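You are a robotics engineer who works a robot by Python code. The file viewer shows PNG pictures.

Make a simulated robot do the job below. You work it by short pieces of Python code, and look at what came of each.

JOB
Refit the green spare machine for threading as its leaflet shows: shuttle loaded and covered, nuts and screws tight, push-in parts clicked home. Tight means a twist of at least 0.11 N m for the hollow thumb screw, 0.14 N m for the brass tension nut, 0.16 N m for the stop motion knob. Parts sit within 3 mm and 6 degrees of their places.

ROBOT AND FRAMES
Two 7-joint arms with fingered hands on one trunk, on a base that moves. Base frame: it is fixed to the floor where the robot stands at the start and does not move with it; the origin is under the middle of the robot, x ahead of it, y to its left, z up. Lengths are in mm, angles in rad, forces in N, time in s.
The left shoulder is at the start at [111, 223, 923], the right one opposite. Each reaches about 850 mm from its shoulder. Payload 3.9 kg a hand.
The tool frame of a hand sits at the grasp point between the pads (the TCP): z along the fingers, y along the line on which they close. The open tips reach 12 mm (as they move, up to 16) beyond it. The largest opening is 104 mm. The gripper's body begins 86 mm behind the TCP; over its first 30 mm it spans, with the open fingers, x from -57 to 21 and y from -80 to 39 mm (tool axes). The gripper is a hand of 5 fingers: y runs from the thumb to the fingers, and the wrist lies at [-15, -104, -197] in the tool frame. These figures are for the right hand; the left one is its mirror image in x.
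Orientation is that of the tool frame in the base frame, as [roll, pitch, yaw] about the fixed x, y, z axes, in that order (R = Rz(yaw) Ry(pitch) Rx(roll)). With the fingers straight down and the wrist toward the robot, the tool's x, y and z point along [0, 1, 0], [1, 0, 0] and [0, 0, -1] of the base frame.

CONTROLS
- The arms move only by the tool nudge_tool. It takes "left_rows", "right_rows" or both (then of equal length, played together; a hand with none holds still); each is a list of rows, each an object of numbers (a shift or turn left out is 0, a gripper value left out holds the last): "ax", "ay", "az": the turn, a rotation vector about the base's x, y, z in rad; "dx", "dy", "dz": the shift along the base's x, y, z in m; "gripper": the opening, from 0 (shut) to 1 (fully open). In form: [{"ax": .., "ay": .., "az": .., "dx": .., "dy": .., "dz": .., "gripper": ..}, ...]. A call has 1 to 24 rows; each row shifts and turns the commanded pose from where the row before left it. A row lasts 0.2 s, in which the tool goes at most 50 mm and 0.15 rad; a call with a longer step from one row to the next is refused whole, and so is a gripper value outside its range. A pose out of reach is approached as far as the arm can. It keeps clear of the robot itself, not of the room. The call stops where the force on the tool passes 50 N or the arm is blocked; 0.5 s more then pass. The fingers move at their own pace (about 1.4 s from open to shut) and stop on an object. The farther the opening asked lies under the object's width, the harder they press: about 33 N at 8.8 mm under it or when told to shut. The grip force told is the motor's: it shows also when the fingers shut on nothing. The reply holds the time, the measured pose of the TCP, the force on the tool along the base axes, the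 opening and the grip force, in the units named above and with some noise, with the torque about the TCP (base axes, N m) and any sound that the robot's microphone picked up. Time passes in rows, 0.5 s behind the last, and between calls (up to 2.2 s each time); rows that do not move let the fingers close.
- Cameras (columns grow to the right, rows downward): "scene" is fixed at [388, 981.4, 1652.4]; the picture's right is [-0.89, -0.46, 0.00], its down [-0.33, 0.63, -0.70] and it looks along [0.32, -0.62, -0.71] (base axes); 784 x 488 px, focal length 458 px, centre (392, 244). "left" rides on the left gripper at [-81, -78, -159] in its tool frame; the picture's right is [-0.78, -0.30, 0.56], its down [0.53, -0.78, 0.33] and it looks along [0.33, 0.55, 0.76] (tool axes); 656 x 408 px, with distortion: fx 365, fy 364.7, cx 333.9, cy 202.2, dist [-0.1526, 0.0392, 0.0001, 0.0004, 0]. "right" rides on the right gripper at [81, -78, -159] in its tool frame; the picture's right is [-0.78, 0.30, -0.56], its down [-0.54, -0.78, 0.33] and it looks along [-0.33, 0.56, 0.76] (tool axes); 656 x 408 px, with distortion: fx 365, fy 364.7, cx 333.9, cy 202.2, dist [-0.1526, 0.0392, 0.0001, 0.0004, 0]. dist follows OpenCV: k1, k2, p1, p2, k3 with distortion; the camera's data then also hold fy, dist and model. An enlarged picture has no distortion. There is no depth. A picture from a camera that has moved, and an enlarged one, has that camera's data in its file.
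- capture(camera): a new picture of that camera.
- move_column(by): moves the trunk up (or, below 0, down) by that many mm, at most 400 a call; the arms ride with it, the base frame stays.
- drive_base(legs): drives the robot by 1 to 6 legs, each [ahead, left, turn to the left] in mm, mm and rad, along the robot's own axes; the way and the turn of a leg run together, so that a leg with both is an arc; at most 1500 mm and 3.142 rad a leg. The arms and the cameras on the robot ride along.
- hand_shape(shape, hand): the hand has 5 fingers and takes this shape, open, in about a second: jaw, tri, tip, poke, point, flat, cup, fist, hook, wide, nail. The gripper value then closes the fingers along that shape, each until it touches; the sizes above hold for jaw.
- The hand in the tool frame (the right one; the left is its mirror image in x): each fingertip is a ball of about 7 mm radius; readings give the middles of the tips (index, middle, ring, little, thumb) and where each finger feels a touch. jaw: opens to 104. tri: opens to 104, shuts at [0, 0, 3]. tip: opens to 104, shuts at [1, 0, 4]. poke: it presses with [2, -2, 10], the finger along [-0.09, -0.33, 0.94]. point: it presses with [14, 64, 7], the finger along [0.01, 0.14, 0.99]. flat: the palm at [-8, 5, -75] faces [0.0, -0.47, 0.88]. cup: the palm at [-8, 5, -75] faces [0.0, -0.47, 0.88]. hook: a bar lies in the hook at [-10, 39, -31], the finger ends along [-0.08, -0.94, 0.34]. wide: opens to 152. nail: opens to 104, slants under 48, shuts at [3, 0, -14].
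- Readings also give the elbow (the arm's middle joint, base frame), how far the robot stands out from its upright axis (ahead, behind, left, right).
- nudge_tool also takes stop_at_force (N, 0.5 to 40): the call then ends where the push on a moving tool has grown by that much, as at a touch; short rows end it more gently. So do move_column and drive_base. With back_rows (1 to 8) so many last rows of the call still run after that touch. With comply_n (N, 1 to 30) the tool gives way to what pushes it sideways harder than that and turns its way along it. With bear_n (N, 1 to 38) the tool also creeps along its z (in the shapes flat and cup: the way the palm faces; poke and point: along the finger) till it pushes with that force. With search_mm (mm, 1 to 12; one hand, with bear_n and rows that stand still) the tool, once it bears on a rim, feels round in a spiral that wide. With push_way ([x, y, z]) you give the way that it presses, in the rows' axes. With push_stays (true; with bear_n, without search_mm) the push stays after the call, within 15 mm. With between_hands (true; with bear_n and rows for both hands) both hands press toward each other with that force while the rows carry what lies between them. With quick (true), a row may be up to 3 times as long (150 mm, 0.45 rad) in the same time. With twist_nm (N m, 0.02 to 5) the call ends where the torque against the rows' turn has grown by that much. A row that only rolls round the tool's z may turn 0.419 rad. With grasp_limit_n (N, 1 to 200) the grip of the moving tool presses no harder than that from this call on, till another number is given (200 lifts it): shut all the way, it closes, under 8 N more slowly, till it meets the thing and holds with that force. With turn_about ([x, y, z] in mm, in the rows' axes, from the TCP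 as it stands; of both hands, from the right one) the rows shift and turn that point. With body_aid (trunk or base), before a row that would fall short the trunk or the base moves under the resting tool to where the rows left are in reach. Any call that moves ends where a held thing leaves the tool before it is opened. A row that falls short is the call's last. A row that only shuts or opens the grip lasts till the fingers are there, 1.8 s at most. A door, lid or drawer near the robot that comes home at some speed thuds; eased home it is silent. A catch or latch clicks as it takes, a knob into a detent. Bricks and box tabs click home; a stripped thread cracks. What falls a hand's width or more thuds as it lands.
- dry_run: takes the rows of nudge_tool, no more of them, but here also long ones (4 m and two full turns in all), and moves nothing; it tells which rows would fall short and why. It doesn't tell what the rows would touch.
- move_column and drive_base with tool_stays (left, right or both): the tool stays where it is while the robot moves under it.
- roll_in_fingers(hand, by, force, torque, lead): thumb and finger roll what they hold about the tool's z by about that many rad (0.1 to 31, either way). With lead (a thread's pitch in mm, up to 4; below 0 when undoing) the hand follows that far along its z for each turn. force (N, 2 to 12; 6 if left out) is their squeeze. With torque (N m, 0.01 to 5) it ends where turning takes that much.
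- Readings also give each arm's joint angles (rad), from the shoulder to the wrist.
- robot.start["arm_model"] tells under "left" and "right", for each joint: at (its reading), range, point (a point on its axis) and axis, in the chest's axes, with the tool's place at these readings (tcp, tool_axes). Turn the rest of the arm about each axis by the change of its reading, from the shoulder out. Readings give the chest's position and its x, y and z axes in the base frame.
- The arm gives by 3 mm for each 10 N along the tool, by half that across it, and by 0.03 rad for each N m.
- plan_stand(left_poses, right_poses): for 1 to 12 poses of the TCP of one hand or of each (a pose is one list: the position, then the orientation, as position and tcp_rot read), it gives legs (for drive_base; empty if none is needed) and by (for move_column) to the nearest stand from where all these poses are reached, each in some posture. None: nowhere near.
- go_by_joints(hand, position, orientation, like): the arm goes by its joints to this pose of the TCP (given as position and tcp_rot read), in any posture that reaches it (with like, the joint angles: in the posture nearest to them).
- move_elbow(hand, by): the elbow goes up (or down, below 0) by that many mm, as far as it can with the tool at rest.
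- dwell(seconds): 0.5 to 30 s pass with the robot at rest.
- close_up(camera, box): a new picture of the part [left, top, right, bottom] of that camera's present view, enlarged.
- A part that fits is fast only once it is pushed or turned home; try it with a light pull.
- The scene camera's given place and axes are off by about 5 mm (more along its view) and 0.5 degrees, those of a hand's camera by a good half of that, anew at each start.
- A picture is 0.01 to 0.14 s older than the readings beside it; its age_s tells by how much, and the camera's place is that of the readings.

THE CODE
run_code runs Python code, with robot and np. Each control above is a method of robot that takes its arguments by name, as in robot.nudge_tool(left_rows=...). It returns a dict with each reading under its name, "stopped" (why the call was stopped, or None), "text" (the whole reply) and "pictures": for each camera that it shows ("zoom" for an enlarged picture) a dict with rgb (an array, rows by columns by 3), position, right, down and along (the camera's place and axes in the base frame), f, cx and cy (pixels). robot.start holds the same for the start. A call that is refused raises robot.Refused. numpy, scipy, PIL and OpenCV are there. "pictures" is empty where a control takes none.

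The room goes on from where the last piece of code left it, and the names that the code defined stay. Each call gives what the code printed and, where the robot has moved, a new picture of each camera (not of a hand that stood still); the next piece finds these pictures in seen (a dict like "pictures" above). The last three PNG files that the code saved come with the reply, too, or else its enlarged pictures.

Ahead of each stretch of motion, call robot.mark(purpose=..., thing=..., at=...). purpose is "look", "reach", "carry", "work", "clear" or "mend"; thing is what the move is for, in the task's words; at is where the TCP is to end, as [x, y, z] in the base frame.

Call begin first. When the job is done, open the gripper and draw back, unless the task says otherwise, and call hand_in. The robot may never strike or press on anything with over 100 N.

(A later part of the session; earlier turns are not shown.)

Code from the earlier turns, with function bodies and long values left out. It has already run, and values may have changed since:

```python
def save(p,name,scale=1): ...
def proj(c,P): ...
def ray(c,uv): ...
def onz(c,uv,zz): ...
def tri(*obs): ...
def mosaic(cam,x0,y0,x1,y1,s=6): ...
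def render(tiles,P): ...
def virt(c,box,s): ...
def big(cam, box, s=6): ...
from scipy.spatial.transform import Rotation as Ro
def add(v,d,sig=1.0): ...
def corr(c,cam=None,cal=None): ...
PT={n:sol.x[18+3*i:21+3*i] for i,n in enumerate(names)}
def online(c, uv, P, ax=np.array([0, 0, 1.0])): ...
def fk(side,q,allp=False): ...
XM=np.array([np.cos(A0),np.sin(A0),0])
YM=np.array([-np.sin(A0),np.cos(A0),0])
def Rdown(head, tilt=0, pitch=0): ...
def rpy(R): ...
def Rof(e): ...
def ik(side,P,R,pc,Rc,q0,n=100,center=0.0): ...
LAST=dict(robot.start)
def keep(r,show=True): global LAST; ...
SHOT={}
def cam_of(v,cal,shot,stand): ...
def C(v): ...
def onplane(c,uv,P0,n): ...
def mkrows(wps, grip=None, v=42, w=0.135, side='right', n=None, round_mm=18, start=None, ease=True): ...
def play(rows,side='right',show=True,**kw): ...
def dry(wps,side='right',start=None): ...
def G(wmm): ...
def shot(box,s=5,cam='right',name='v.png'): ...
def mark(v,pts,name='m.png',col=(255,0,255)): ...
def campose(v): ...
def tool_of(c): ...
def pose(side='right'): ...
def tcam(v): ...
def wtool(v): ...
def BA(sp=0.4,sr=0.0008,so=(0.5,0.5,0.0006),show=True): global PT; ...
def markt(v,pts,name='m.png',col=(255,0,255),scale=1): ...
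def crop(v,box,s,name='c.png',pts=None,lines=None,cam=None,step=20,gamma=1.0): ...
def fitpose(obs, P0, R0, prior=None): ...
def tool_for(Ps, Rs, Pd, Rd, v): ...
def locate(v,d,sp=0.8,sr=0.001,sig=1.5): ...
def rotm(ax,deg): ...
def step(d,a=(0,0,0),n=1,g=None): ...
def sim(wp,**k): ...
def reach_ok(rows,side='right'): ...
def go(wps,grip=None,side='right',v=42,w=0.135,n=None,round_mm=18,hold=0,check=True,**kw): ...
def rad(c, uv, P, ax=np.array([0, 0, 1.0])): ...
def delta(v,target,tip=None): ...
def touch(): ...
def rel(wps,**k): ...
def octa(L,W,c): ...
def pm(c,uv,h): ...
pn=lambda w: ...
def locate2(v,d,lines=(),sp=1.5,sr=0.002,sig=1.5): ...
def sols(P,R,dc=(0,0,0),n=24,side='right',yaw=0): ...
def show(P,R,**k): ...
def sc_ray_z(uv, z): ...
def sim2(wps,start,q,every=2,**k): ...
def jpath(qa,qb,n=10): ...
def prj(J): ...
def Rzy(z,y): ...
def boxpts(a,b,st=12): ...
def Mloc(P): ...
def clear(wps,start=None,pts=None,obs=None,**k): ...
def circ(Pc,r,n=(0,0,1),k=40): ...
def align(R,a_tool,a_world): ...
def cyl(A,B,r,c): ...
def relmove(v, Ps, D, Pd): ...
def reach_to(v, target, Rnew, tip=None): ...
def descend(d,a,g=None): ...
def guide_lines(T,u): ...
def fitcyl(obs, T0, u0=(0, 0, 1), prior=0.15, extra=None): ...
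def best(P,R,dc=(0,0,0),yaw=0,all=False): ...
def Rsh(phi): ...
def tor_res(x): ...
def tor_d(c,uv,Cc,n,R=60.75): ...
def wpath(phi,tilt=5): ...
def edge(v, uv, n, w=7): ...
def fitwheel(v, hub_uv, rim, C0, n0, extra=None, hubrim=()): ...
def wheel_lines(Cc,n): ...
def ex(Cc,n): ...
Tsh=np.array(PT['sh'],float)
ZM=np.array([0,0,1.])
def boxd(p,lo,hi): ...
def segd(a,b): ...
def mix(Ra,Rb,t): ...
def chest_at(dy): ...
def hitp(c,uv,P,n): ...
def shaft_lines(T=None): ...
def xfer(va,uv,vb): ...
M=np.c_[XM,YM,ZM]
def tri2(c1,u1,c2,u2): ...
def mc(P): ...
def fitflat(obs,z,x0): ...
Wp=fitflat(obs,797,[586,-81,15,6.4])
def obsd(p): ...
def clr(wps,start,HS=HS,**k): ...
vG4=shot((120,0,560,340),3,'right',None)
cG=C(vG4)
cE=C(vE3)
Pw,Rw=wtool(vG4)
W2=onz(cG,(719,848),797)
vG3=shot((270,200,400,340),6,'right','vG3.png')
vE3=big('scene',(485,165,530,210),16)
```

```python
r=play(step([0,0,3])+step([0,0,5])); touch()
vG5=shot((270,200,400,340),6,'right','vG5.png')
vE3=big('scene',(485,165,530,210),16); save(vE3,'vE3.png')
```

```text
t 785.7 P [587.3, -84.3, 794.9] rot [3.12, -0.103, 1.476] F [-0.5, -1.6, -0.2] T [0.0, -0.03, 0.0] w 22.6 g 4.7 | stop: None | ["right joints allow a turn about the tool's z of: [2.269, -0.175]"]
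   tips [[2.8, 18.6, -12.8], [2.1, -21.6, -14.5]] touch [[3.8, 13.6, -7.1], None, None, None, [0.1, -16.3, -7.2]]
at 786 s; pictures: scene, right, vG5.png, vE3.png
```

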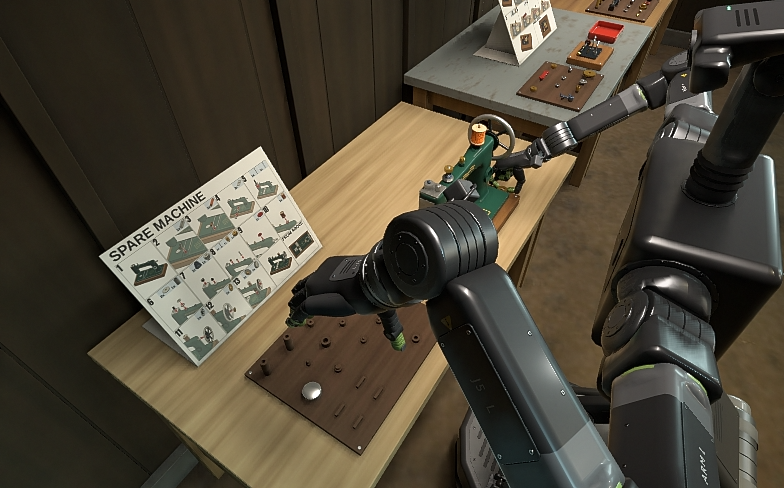

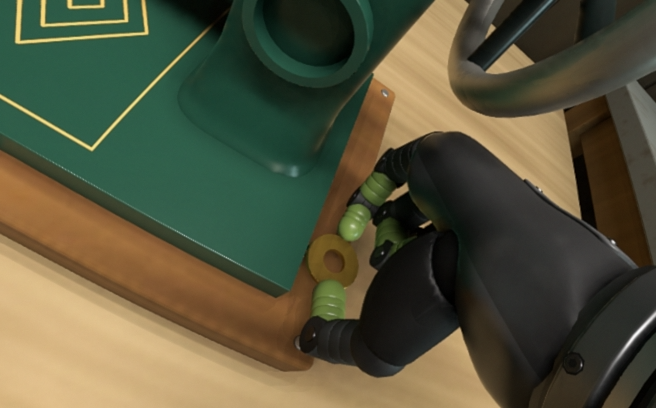

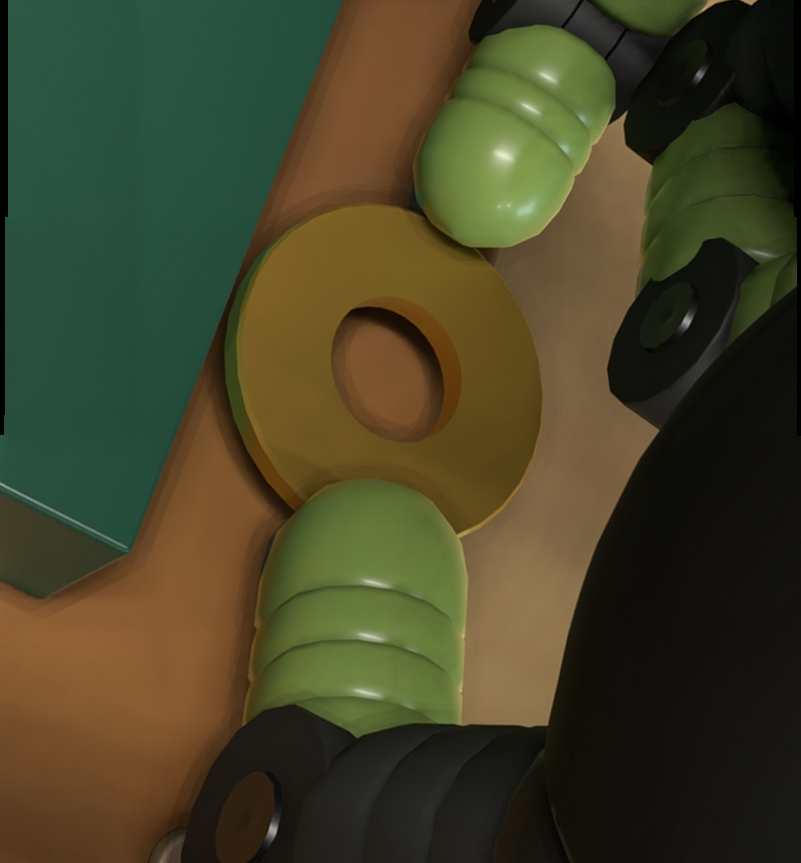

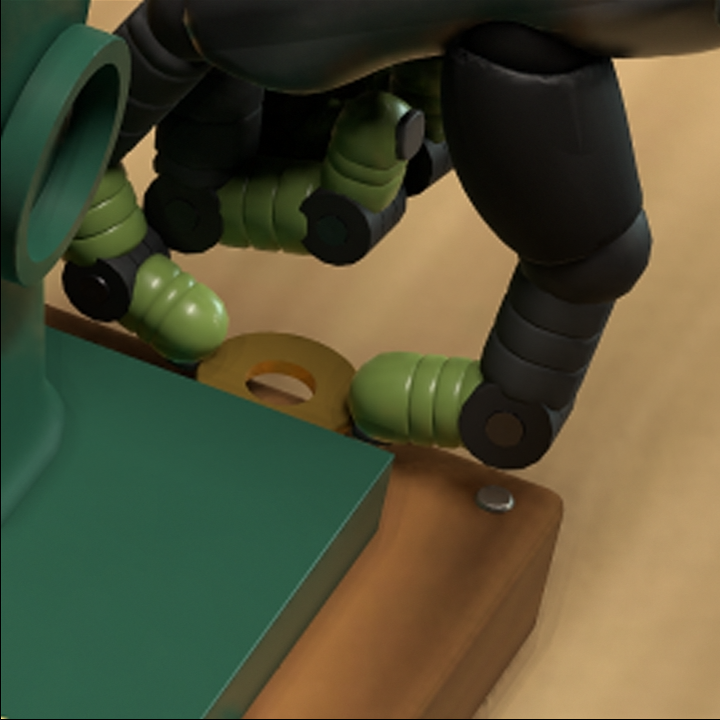

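```python
print(LAST['clock'],pose()[0].round(1),LAST['right_grip_width'],LAST['right_gripper_force']); touch()
crop(vG5,(200,180,570,560),3,'c.png',gamma=0.6)
crop(vE3,(170,300,400,460),5,'c2.png',gamma=0.6)
```

```text
785.7 [587.3 -83.8 795.5] 22.6 4.7
   tips [[2.8, 18.6, -12.8], [2.1, -21.6, -14.5]] touch [[3.8, 13.6, -7.1], None, None, None, [0.1, -16.3, -7.2]]
at 786 s; pictures: c.png, c2.png
```

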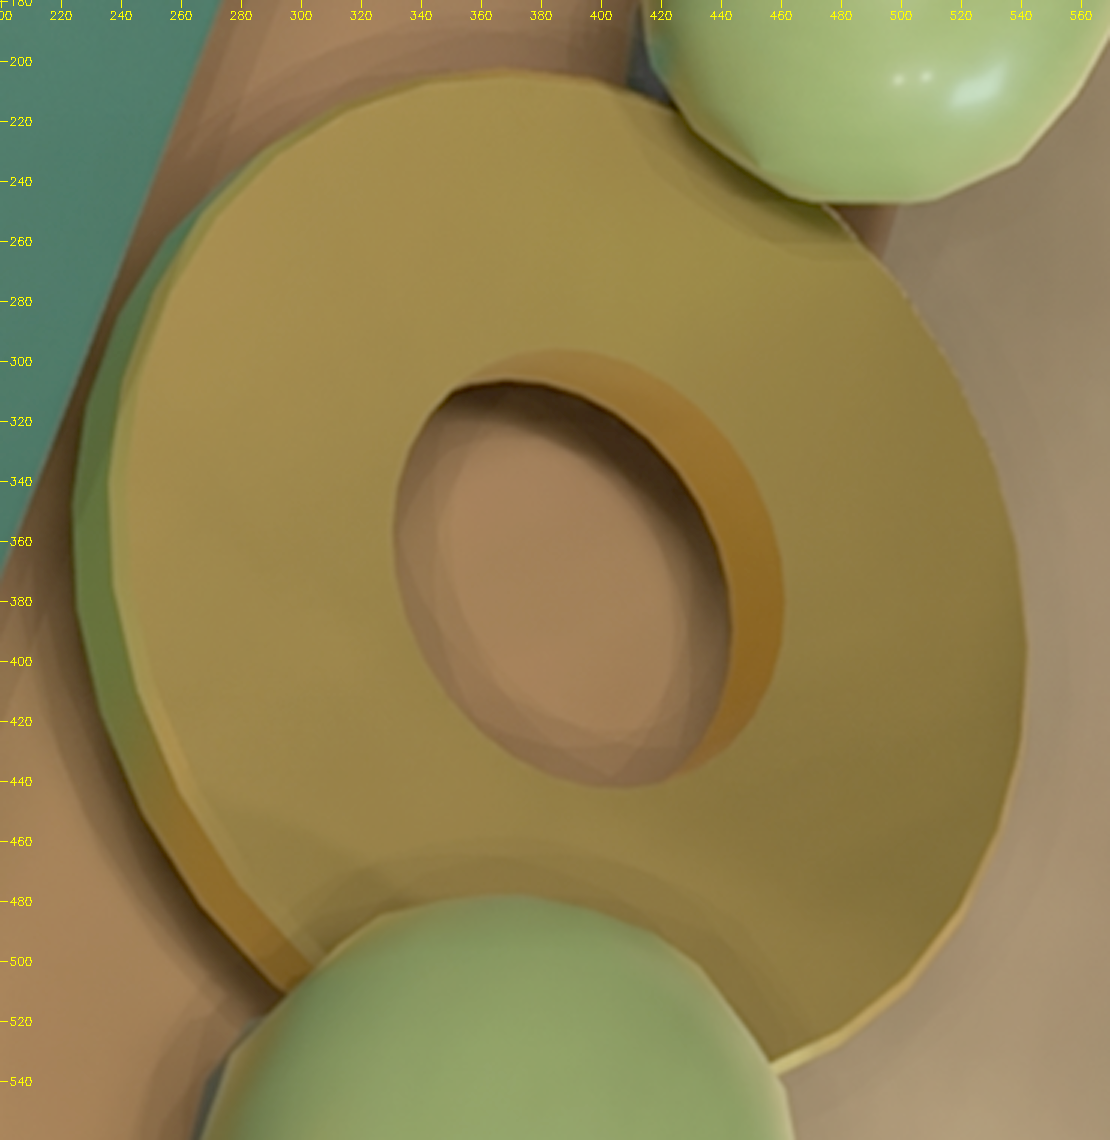

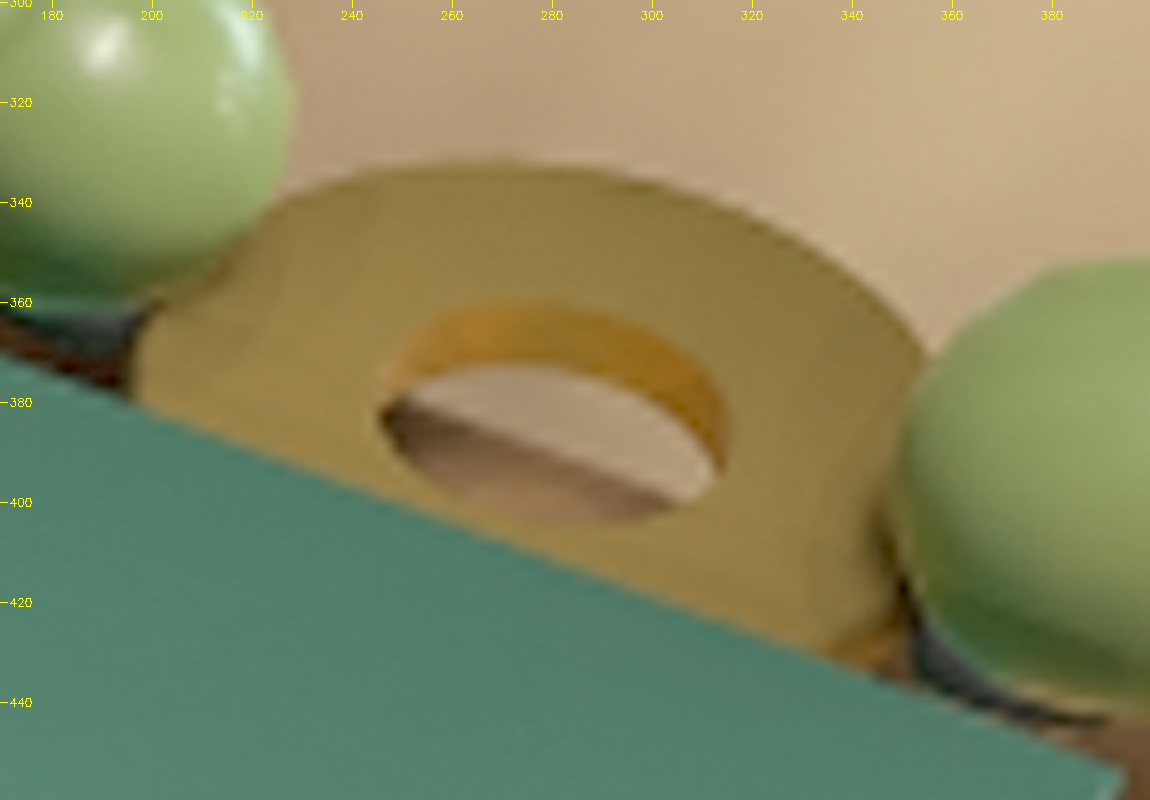

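```python
locate2(vG5,[('bfr',(127,551))],lines=[('bfr','bbr',[(342,0),(240,262)])],sp=2,sr=0.002)
cG=C(vG5); cE=C(vE3); Pw,Rw=wtool(vG5)
obs=[(cG,'c',0,'R',[(236,345),(251,277),(295,226),(368,203),(495,270),(530,332),(542,400),(522,480),(480,527),(262,445)]),
     (cG,'c',3,'R',[(224,352),(234,420),(268,483),(238,286)]),
     (cG,'c',0,'r',[(331,356),(347,313),(388,296),(437,320),(461,378),(444,424),(407,442),(355,418)]),
     (cE,'c',0,'R2',[(196,376),(228,339),(268,331),(312,340),(350,364),(340,428)]),
     (cE,'c',0,'r2',[(245,380),(256,364),(278,360),(305,369),(316,386),(306,400),(284,405),(258,398)])]
Tq,uq,_=fitcyl(obs,Pw+Rw@[3,0,-9],ZM,prior=0.1,extra=dict(R=(15,.5),r=(6.4,.3),R2=(14.6,.5),r2=(6.1,.3)))
Wt=Rw.T@(Tq-Pw); Ut=Rw.T@uq; print('tool',Wt.round(2),Ut.round(3))
P0,R0=pose()
Rs=align(Rsh(70),-Ut,YM)
Ph=Tsh-15*YM-Rs@Wt
print(Ph.round(1),Ro.from_matrix(Rs).as_euler('xyz').round(3))
wE=[(P0-40*YM+3*ZM,R0),(np.array([578,-150,860.]),mix(Rs,R0,0.75)),(Ph-35*YM-20*XM-12*ZM,mix(Rs,R0,0.12)),(Ph,Rs)]
clr(wE,(P0,R0)); sim2(wE,(P0,R0),np.array(LAST['right_joint angles'])); dry(wE)
```

```text
shot [-1.0926  0.6058 -0.2822  0.0003 -0.0011 -0.0013] res px [1.3 0.5 1.4 0.3]
T [586.35 -80.99 802.33] u [-0.018 -0.026  1.   ] {'R': 14.96, 'r': 6.38, 'R2': 14.84, 'r2': 6.42} res [ 0.13  0.24  0.12  0.15  0.14  0.16  0.14  0.02 -0.02 -0.15 -0.2  -0.31 -0.42  0.05 -0.17  0.09  0.29  0.36  0.29 -0.09 -0.31 -0.39 -0.11 -0.61 -0.12 -0.09
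  0.07  0.8  -0.44 -0.41 -0.08  0.15  0.33  0.21  0.23  0.14]
tool [ 2.64 -0.14 -7.23] [ 0.078  0.004 -0.997]
[ 638.3 -104.2  959.9] [-1.547 -0.348 -0.179]
{'wheel': (15.5, 0, 11), 'shaft': (19.7, 16, 15), 'pillar': (36.8, 0, 3), 'bed': (30.6, 0, 15), 'plinth': (9.5, 0, 15), 'table': (39.4, 0, 15)}
[586. -99. 797.] [ 0.2   1.66 -0.79  2.04  0.62 -0.44  1.2 ] 0.0 [ 250. -225. 1166.]
[ 582. -133.  819.] [ 0.03  1.8  -0.65  1.94  1.21 -0.27  0.86] 0.0 [ 256. -219. 1212.]
[ 579. -147.  853.] [ 0.11  1.84 -0.66  1.82  2.05 -0.42  0.28] 0.0 [ 250. -216. 1227.]
[ 585. -148.  876.] [ 0.17  1.79 -0.62  1.69  2.24 -0.67  0.29] 0.0 [ 248. -220. 1210.]
[ 593. -145.  895.] [ 0.16  1.71 -0.52  1.56  2.32 -0.89  0.42] 0.0 [ 252. -223. 1187.]
[ 601. -142.  914.] [ 0.15  1.62 -0.41  1.44  2.36 -1.08  0.58] 0.0 [ 256. -225. 1159.]
[ 609. -139.  934.] [ 0.18  1.54 -0.36  1.35  2.39 -1.23  0.77] 0.0 [ 259. -224. 1134.]
[ 622. -127.  952.] [ 0.22  1.48 -0.34  1.32  2.46 -1.3   0.97] 0.0 [ 263. -223. 1117.]
[ 638. -104.  960.] [ 0.24  1.44 -0.35  1.36  2.49 -1.27  1.13] 0.0 [ 266. -221. 1104.]
every row is in reach
right fingertips at the last pose, as now bent (base frame): [[646.0, -118.0, 943.0], [620.0, -158.0, 956.0], [604.0, -162.0, 954.0], [592.0, -165.0, 951.0], [631.0, -117.0, 979.0]]
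at 786 s; pictures: scene
```

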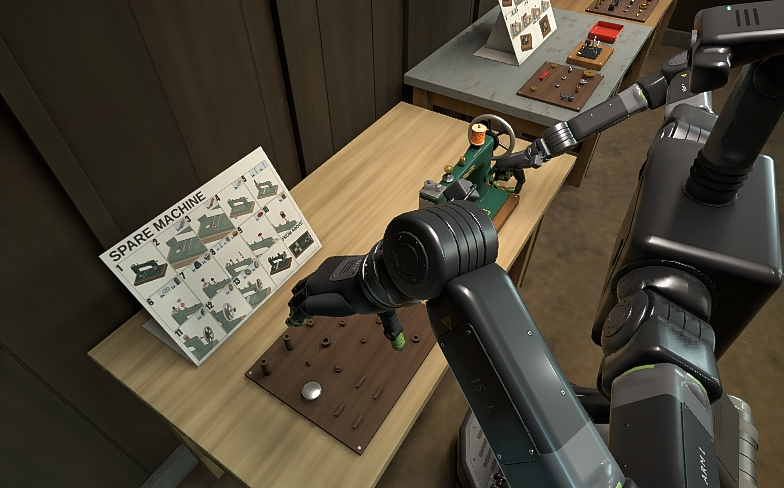

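```python
robot.mark(purpose='carry',thing='brass washer',at=[float(x) for x in Ph+27*YM])
go(wE,v=36,w=0.12); touch()
vC=shot((230,180,400,340),6,'right','vC.png')
vCs=big('scene',(480,115,525,160),18); save(vCs,'vCs.png')
vD=shot((150,30,430,400),3,'right',None)
crop(vD,(0,0,vD['rgb'].shape[1],vD['rgb'].shape[0]),1,'c3.png',pts={k:PT[k] for k in ['gbr','bbr','sbr','tbr','cover']},step=100)
```

```text
t 790.0 P [638.5, -103.9, 959.3] rot [-1.547, -0.348, -0.172] F [-1.5, 1.5, -0.8] T [-0.01, 0.03, -0.02] w 22.6 g 3.4 | stop: None | ["right joints allow a turn about the tool's z of: [0.873, -0.175]"]
  err [-0.3  0.7  0.7] [ 0.002 -0.     0.004] q [0.298, 1.45, -0.414, 1.349, 2.513, -1.272, 1.114] elb [269.6, -221.6, 1108.4]
   tips [[2.5, 17.5, -13.3], [2.5, -21.4, -14.6]] touch [[1.8, 13.4, -7.3], None, None, None, [-0.5, -16.9, -6.8]]
at 790 s; pictures: scene, right, vC.png, vCs.png, c3.png
```

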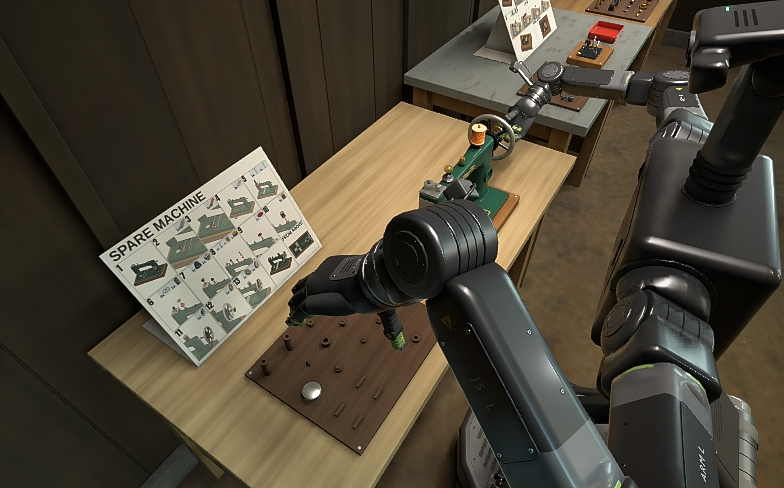

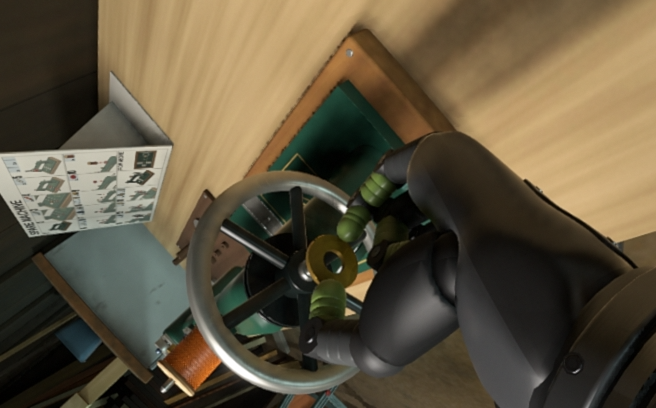

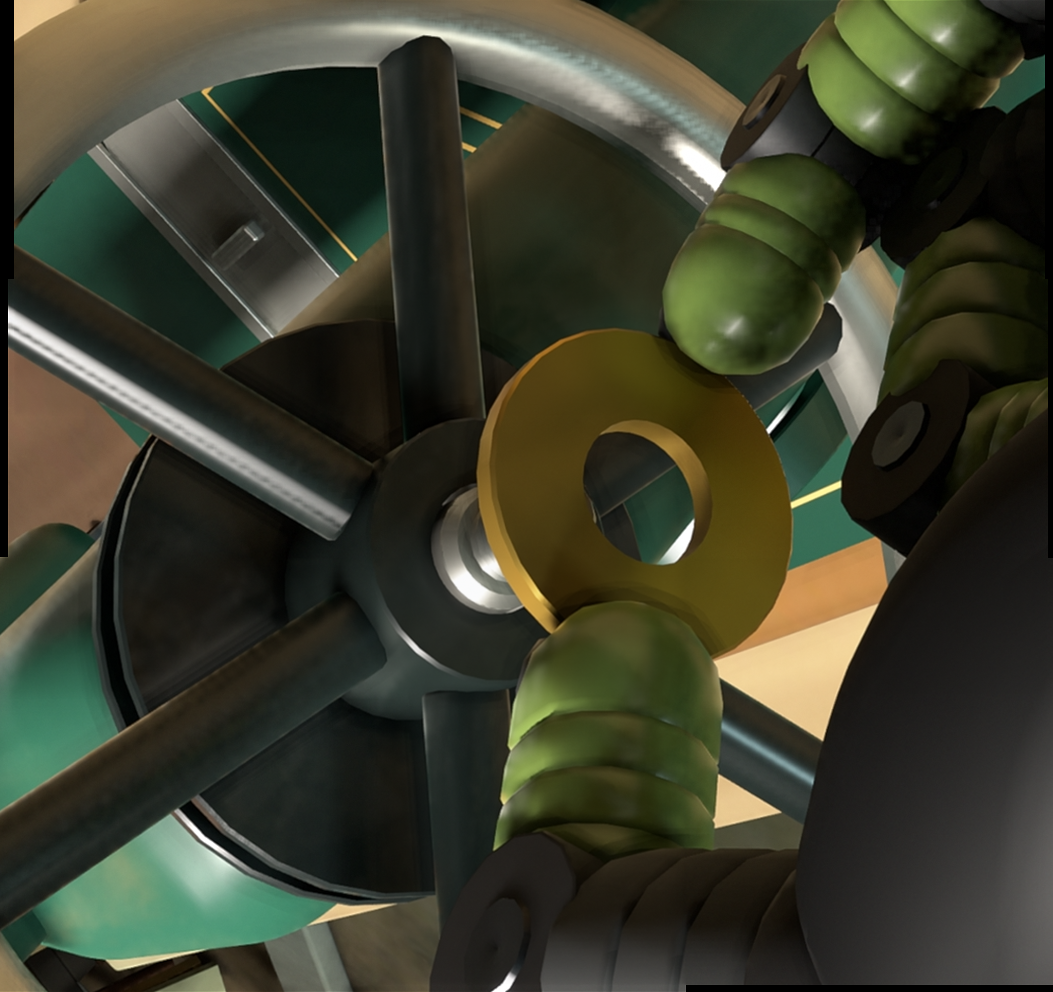

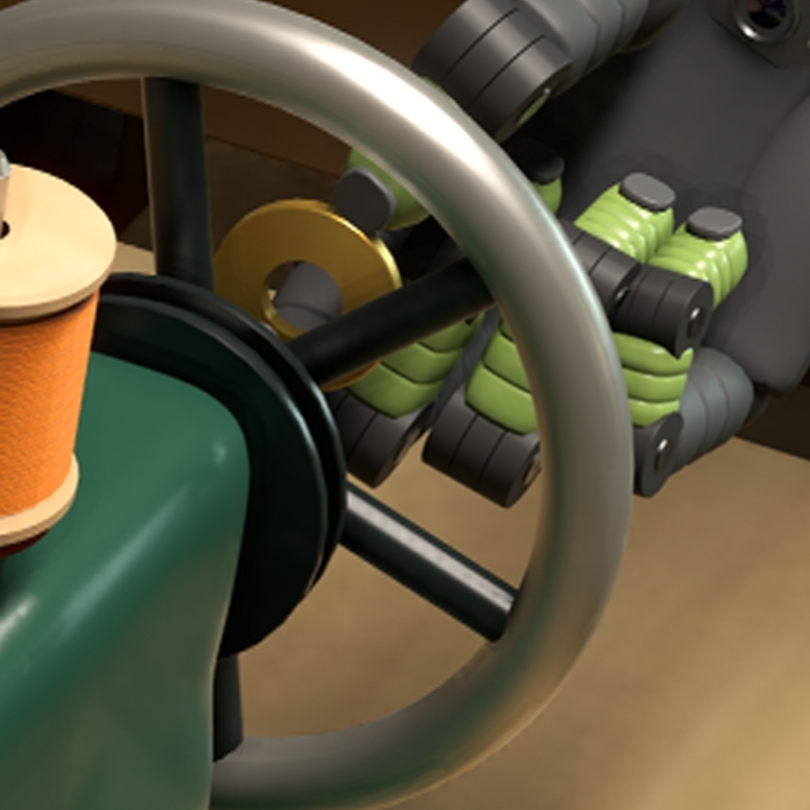

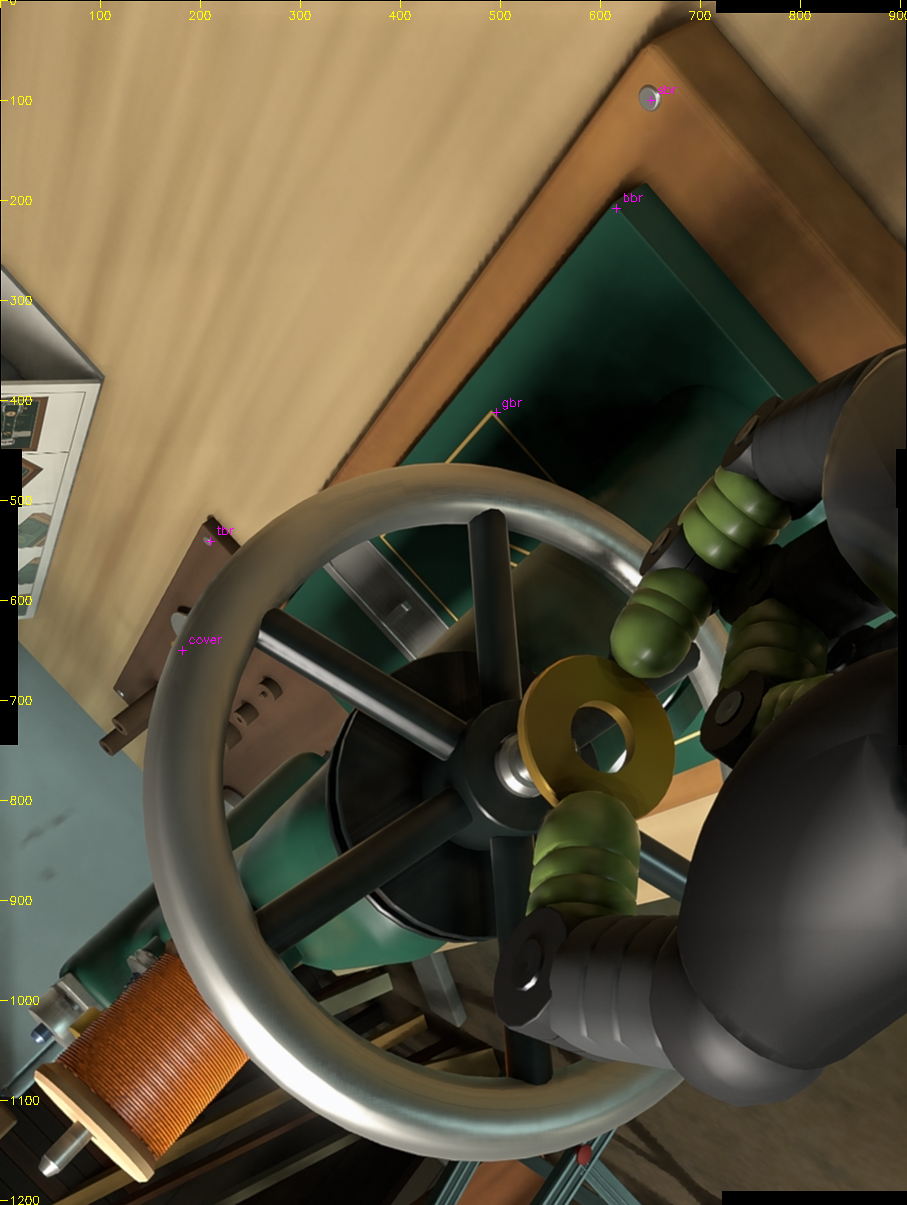

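```python
def shaft_lines(T=None):
    T=Tsh if T is None else T
    return [circ(T+11.6*YM,4,YM),circ(T+11.6*YM,5.05,YM),circ(T+13.1*YM,6,YM),circ(T+15.2*YM,6.45,YM),circ(T+15.2*YM,12.8,YM),circ(T+1.3*YM,4,YM)]
crop(vC,(350,310,810,700),2,'c.png',lines=shaft_lines(),gamma=0.6)
crop(vC,(350,310,810,700),2,'c1.png',gamma=0.6)
crop(vCs,(200,180,430,410),4,'c2.png',gamma=0.6)
```

```text
at 790 s; pictures: c.png, c1.png, c2.png
```

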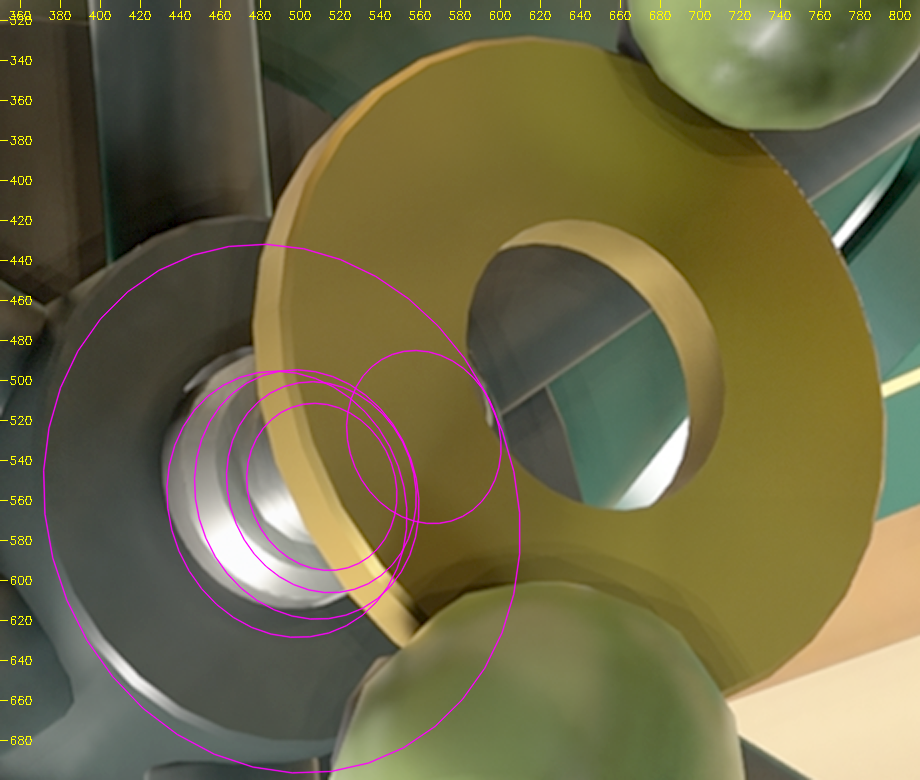

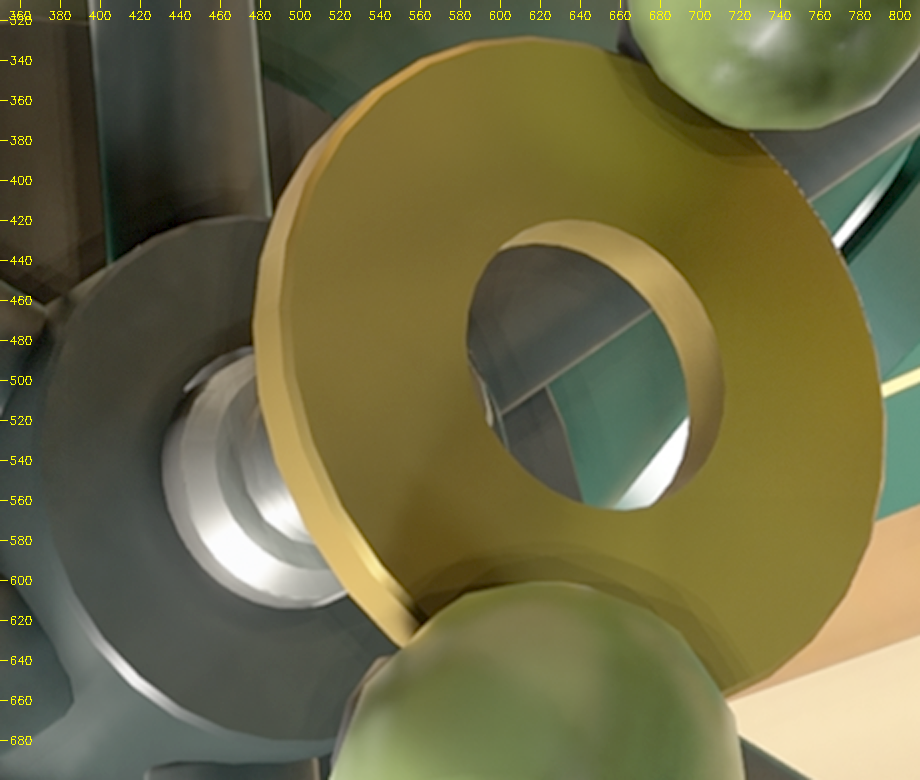

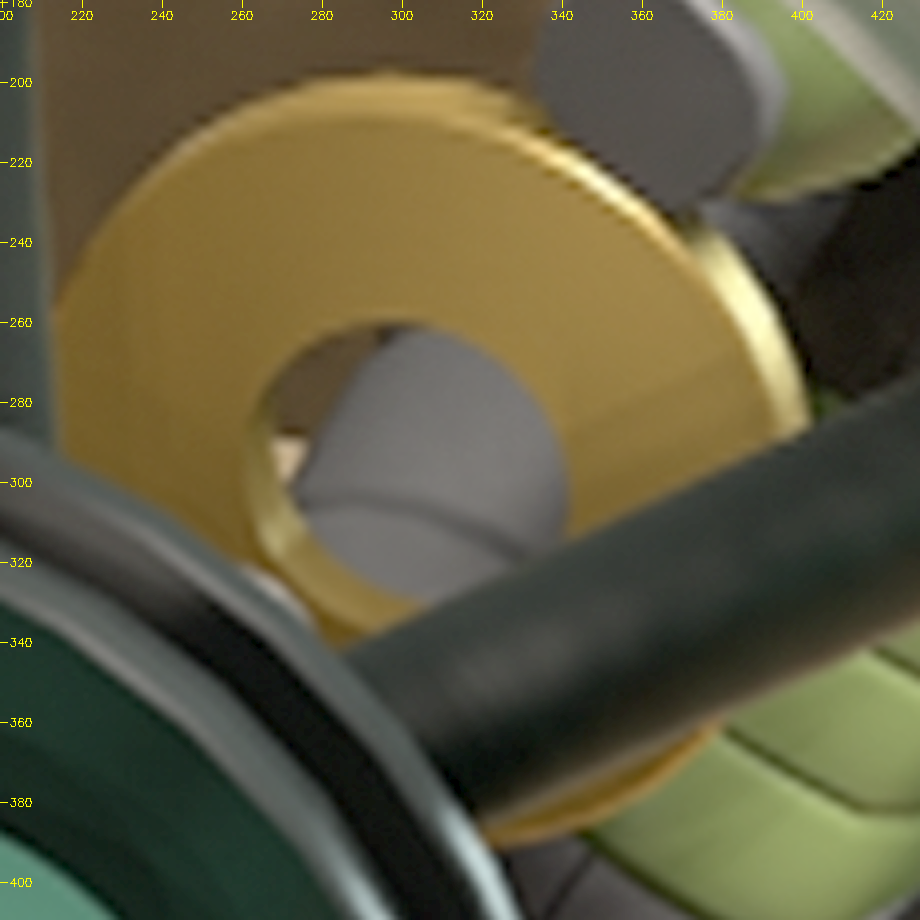

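```python
u_h=proj(C(vC),Tsh+15.2*YM)+[-2,-14.5]
mk=[(k,xfer(vD,uv,vC)) for k,uv in [('sbr',(648,98)),('bbr',(614,205)),('gbr',(492,412)),('tbr',(207,540))]]
locate2(vC,mk+[(Tsh+15.2*YM,u_h)]*4,sp=2,sr=0.003,sig=3)
cC=C(vC); cs=C(vCs); Pw,Rw=wtool(vC)
obs=[(cC,'c',0,'R',[(490,470),(507,392),(550,345),(615,328),(745,400),(778,460),(793,525),(779,600),(740,648),(522,580)]),
     (cC,'c',3,'R',[(477,475),(486,420),(494,552),(525,605)]),
     (cC,'c',0,'r',[(583,480),(598,437),(636,420),(686,443),(712,503),(697,548),(660,565),(608,540)]),
     (cs,'c',3,'R2',[(214,256),(232,228),(262,212),(295,209),(335,220),(372,250),(393,286),(368,365),(335,386)]),
     (cs,'c',0,'R2',[(262,203),(298,198),(392,260),(402,284)]),
     (cs,'c',3,'r2',[(260,294),(270,271),(298,260),(327,272),(342,300),(272,324),(292,337)])]
Tq,uq,_=fitcyl(obs,Pw+Rw@Wt,-YM,prior=0.1,extra=dict(R=(15,1),r=(6.4,1),R2=(15,1),r2=(6.4,1)))
print('tool',(Rw.T@(Tq-Pw)).round(2),(Rw.T@uq).round(3)); print('rel',((Tq-Tsh)@M).round(2),(uq@M).round(3))
crop(vC,(350,310,810,700),2,'c.png',lines=shaft_lines()+[circ(Tq,15,uq),circ(Tq,6.45,uq)],gamma=0.6)
```

```text
shot [-0.3277  1.4681 -1.1502  0.0014  0.0032  0.0011] res px [ 0.  -0.1 -0.7  1.   3.  -3.8  0.5  0.5 -0.3  0.4 -0.3  0.4 -0.3  0.4 -0.3  0.4]
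T [ 638.15 -110.88  961.97] u [-0.072 -0.996 -0.042] {'R': 15.02, 'r': 6.43, 'R2': 14.67, 'r2': 6.44} res [ 0.11  0.11  0.02 -0.15 -0.24 -0.2   0.1   0.34  0.44  0.31 -0.18 -0.1  -0.35 -0.32 -0.11 -0.15 -0.08  0.05  0.16  0.16  0.08 -0.1   0.19  0.31  0.01 -0.23
 -0.27 -0.22  0.21 -0.61 -0.15  0.53  0.13 -0.12  0.19  0.15 -0.1  -0.16 -0.12 -0.03  0.16  0.11]
tool [ 2.32  0.48 -6.59] [ 0.082  0.052 -0.995]
rel [ -1.35 -14.23   1.21] [ 0.024 -0.999 -0.042]
at 790 s; pictures: c.png
```

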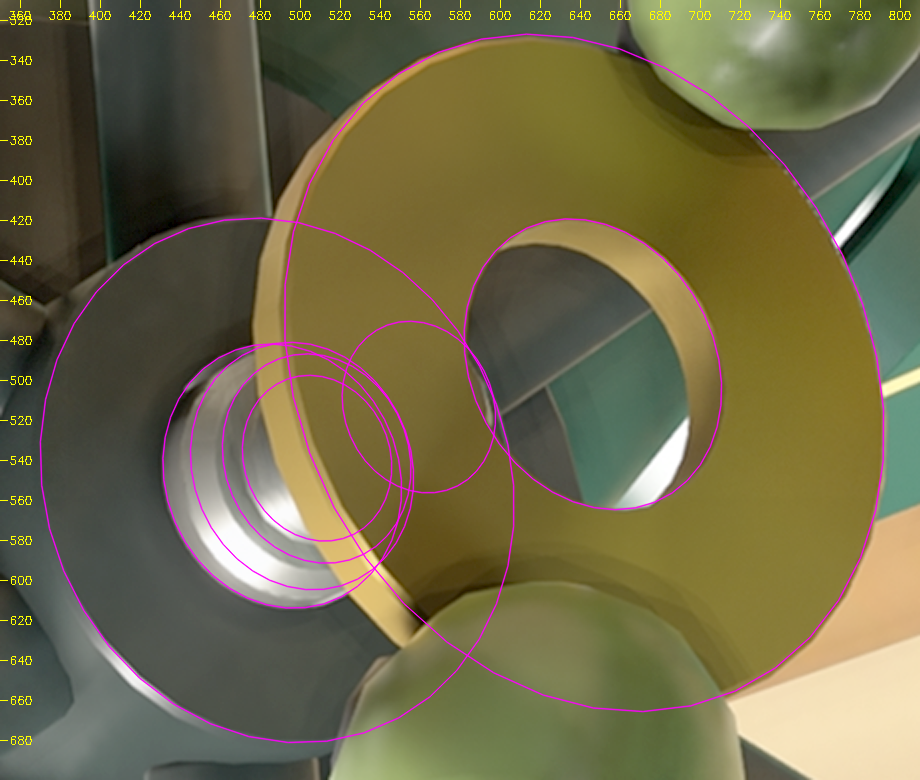

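```python
P0,R0=pose()
dd=1.2*XM+20*YM-0.8*ZM
r=play(step(1.2*XM+7*YM-0.8*ZM)+step(13*YM,n=3),stop_at_force=2); touch()
vC2=shot((270,200,390,320),6,'right','vC2.png')
vCs2=big('scene',(480,115,525,160),18)
crop(vCs2,(130,140,430,440),3,'c2.png',gamma=0.6,lines=[circ(Tq+dd,14.67,uq),circ(Tq+dd-3*uq,14.67,uq)])
crop(vC2,(190,170,570,560),3,'c.png',gamma=0.6)
```

```text
t 791.3 P [642.0, -84.7, 957.7] rot [-1.548, -0.348, -0.172] F [-1.1, 0.7, -0.8] T [-0.02, 0.01, 0.02] w 22.6 g 3.1 | stop: None | ["right joints allow a turn about the tool's z of: [0.873, -0.175]"]
   tips [[2.5, 17.5, -13.3], [2.5, -21.4, -14.6]] touch [[1.9, 14.8, -6.8], None, None, None, [0.1, -15.2, -7.0]]
at 791 s; pictures: scene, right, vC2.png, c2.png, c.png
```

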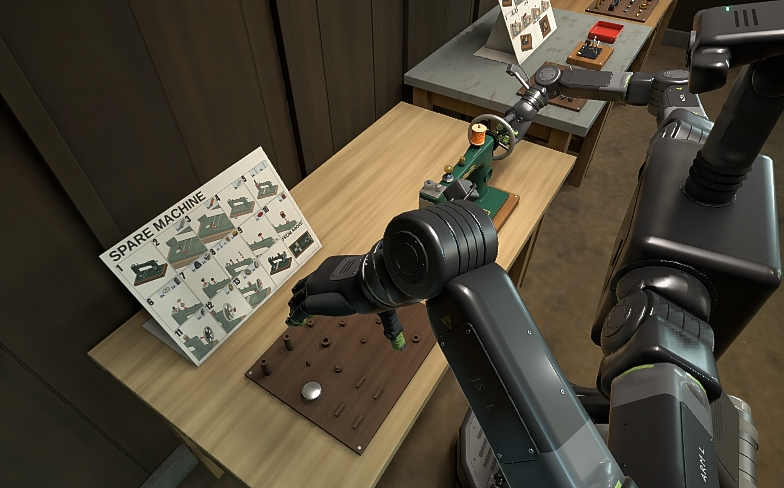

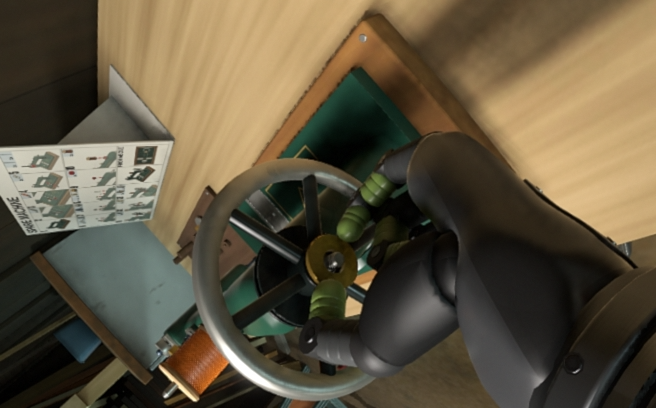

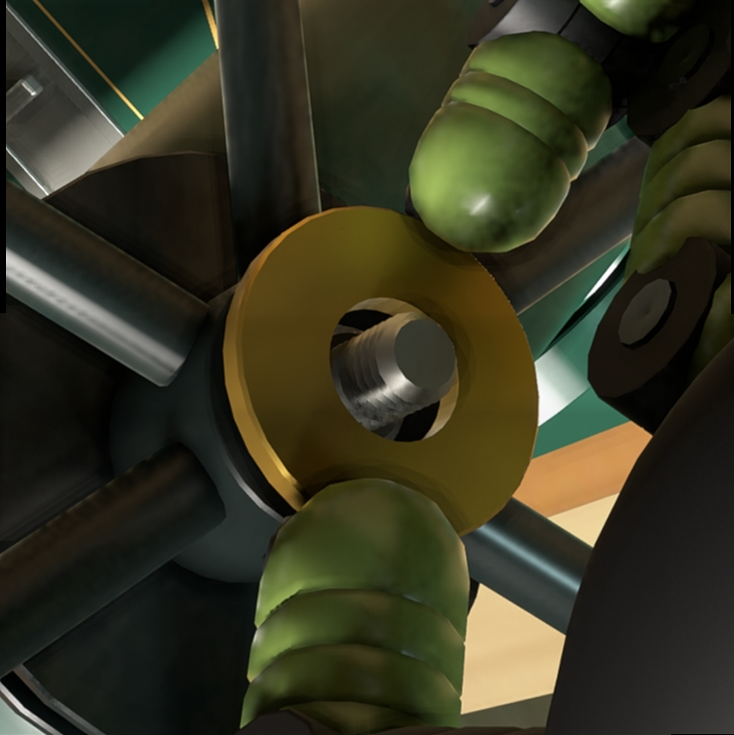

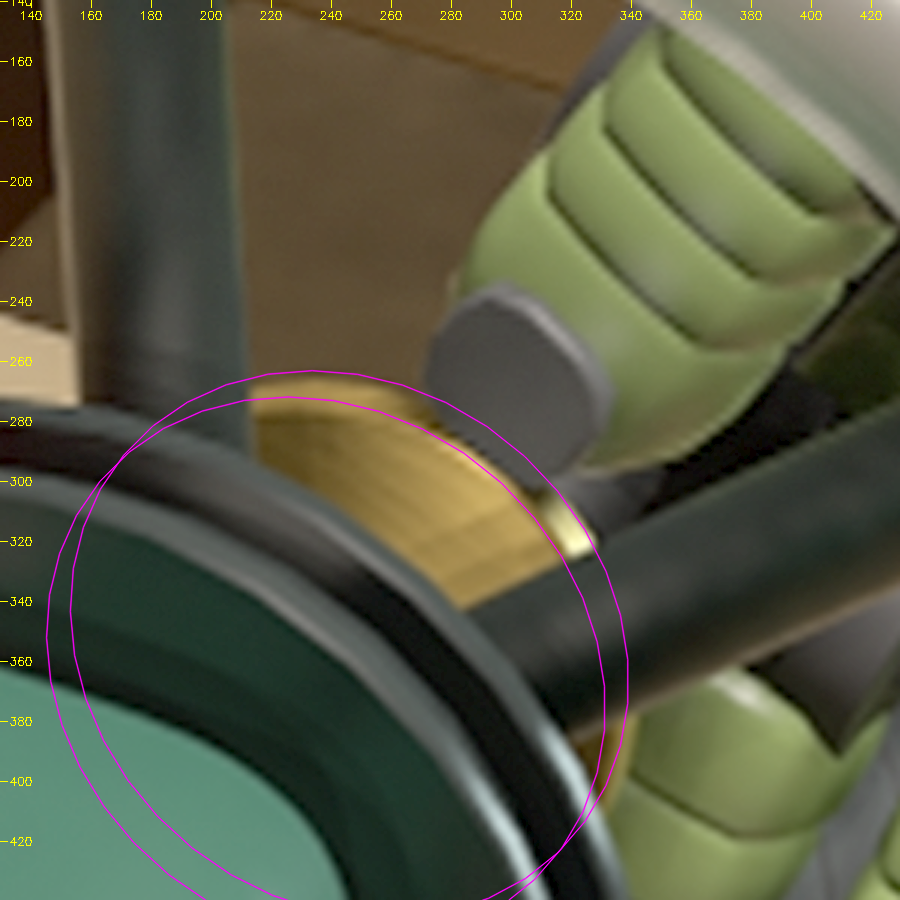

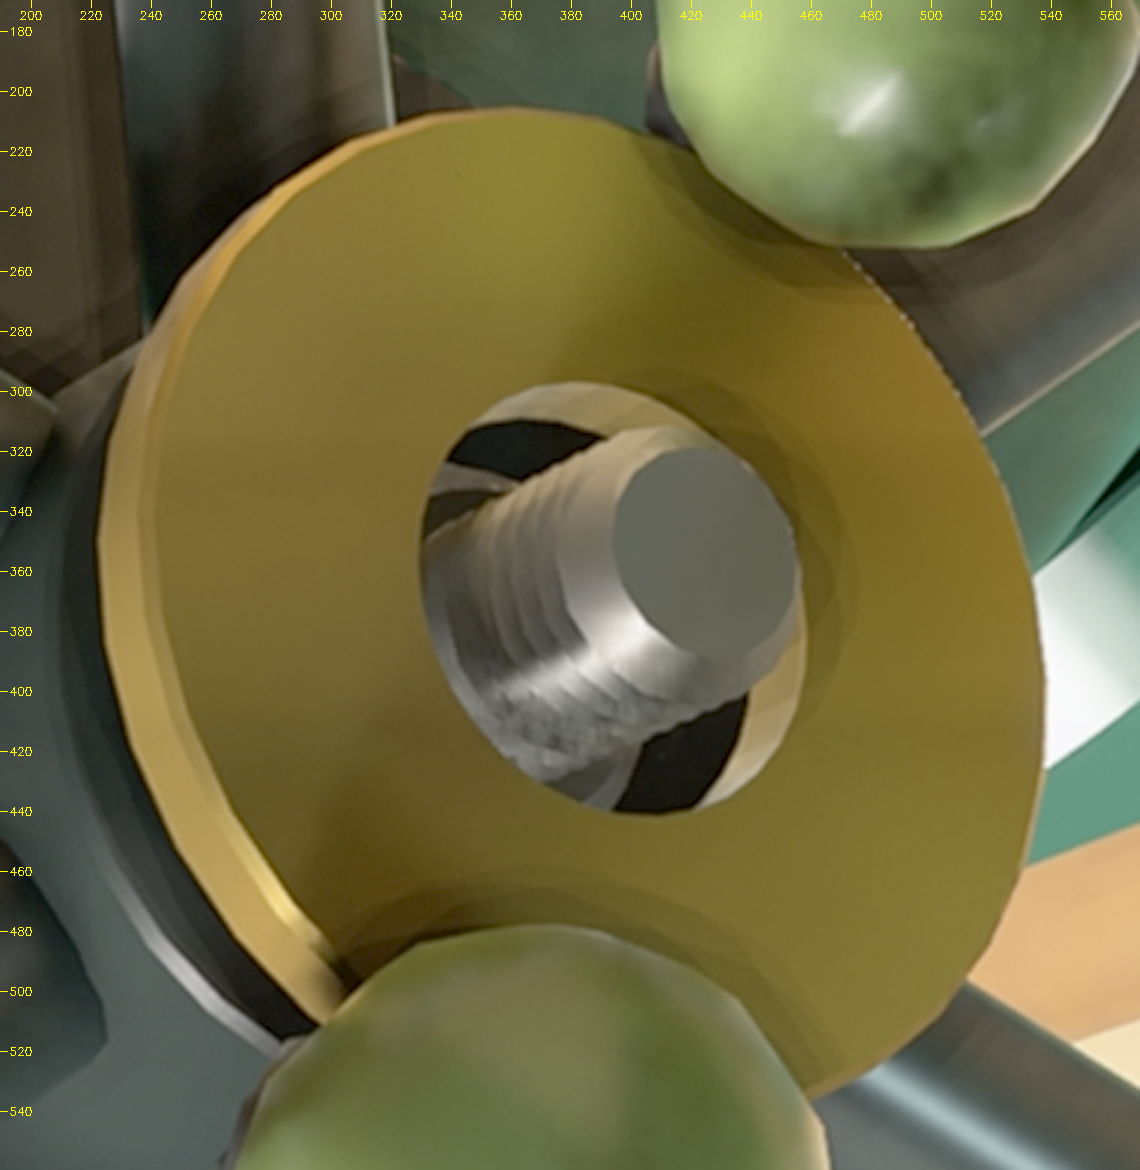

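```python
SHOT[vC2['shot']]=SHOT[vC['shot']]
locate2(vC2,[(Tsh,(424.5,354))]*3,sp=2,sr=0.001)
c2=C(vC2); us=proj(cs,Tq+dd)+[2,3.5]
X,res=tri2(c2,np.array([394,369.]),cs,us); print(((X-Tsh)@M).round(2),res)
```

```text
shot [ 0.207   1.4196 -0.2241 -0.0001  0.     -0.    ] res px [0. 0. 0. 0. 0. 0.]
[-0.27  5.46 -0.28] [array([1.6, 1.1]), array([-1.1, -0.3])]
at 791 s; pictures: none, as the robot has not moved
```

```python
P0,R0=pose()
robot.mark(purpose='work',thing='brass washer',at=[float(x) for x in P0+6.6*YM])
r=play(step(0.2*XM+2*YM+0.3*ZM)+step(4.6*YM,n=4),stop_at_force=1.5); touch()
vC3=shot((270,200,390,320),6,'right','vC3.png')
crop(vC3,(190,170,570,560),3,'c.png',gamma=0.6)
```

```text
t 792.6 P [643.4, -80.0, 959.0] rot [-1.548, -0.348, -0.172] F [-0.9, 0.1, -0.3] T [-0.01, 0.0, 0.0] w 23.0 g 2.7 | stop: None | ["right joints allow a turn about the tool's z of: [0.873, -0.175]"]
   tips [[2.5, 17.5, -13.3], [2.5, -21.4, -14.6]] touch [[2.6, 14.5, -6.0], None, None, None, [0.5, -15.6, -6.8]]
at 793 s; pictures: scene, right, vC3.png, c.png
```

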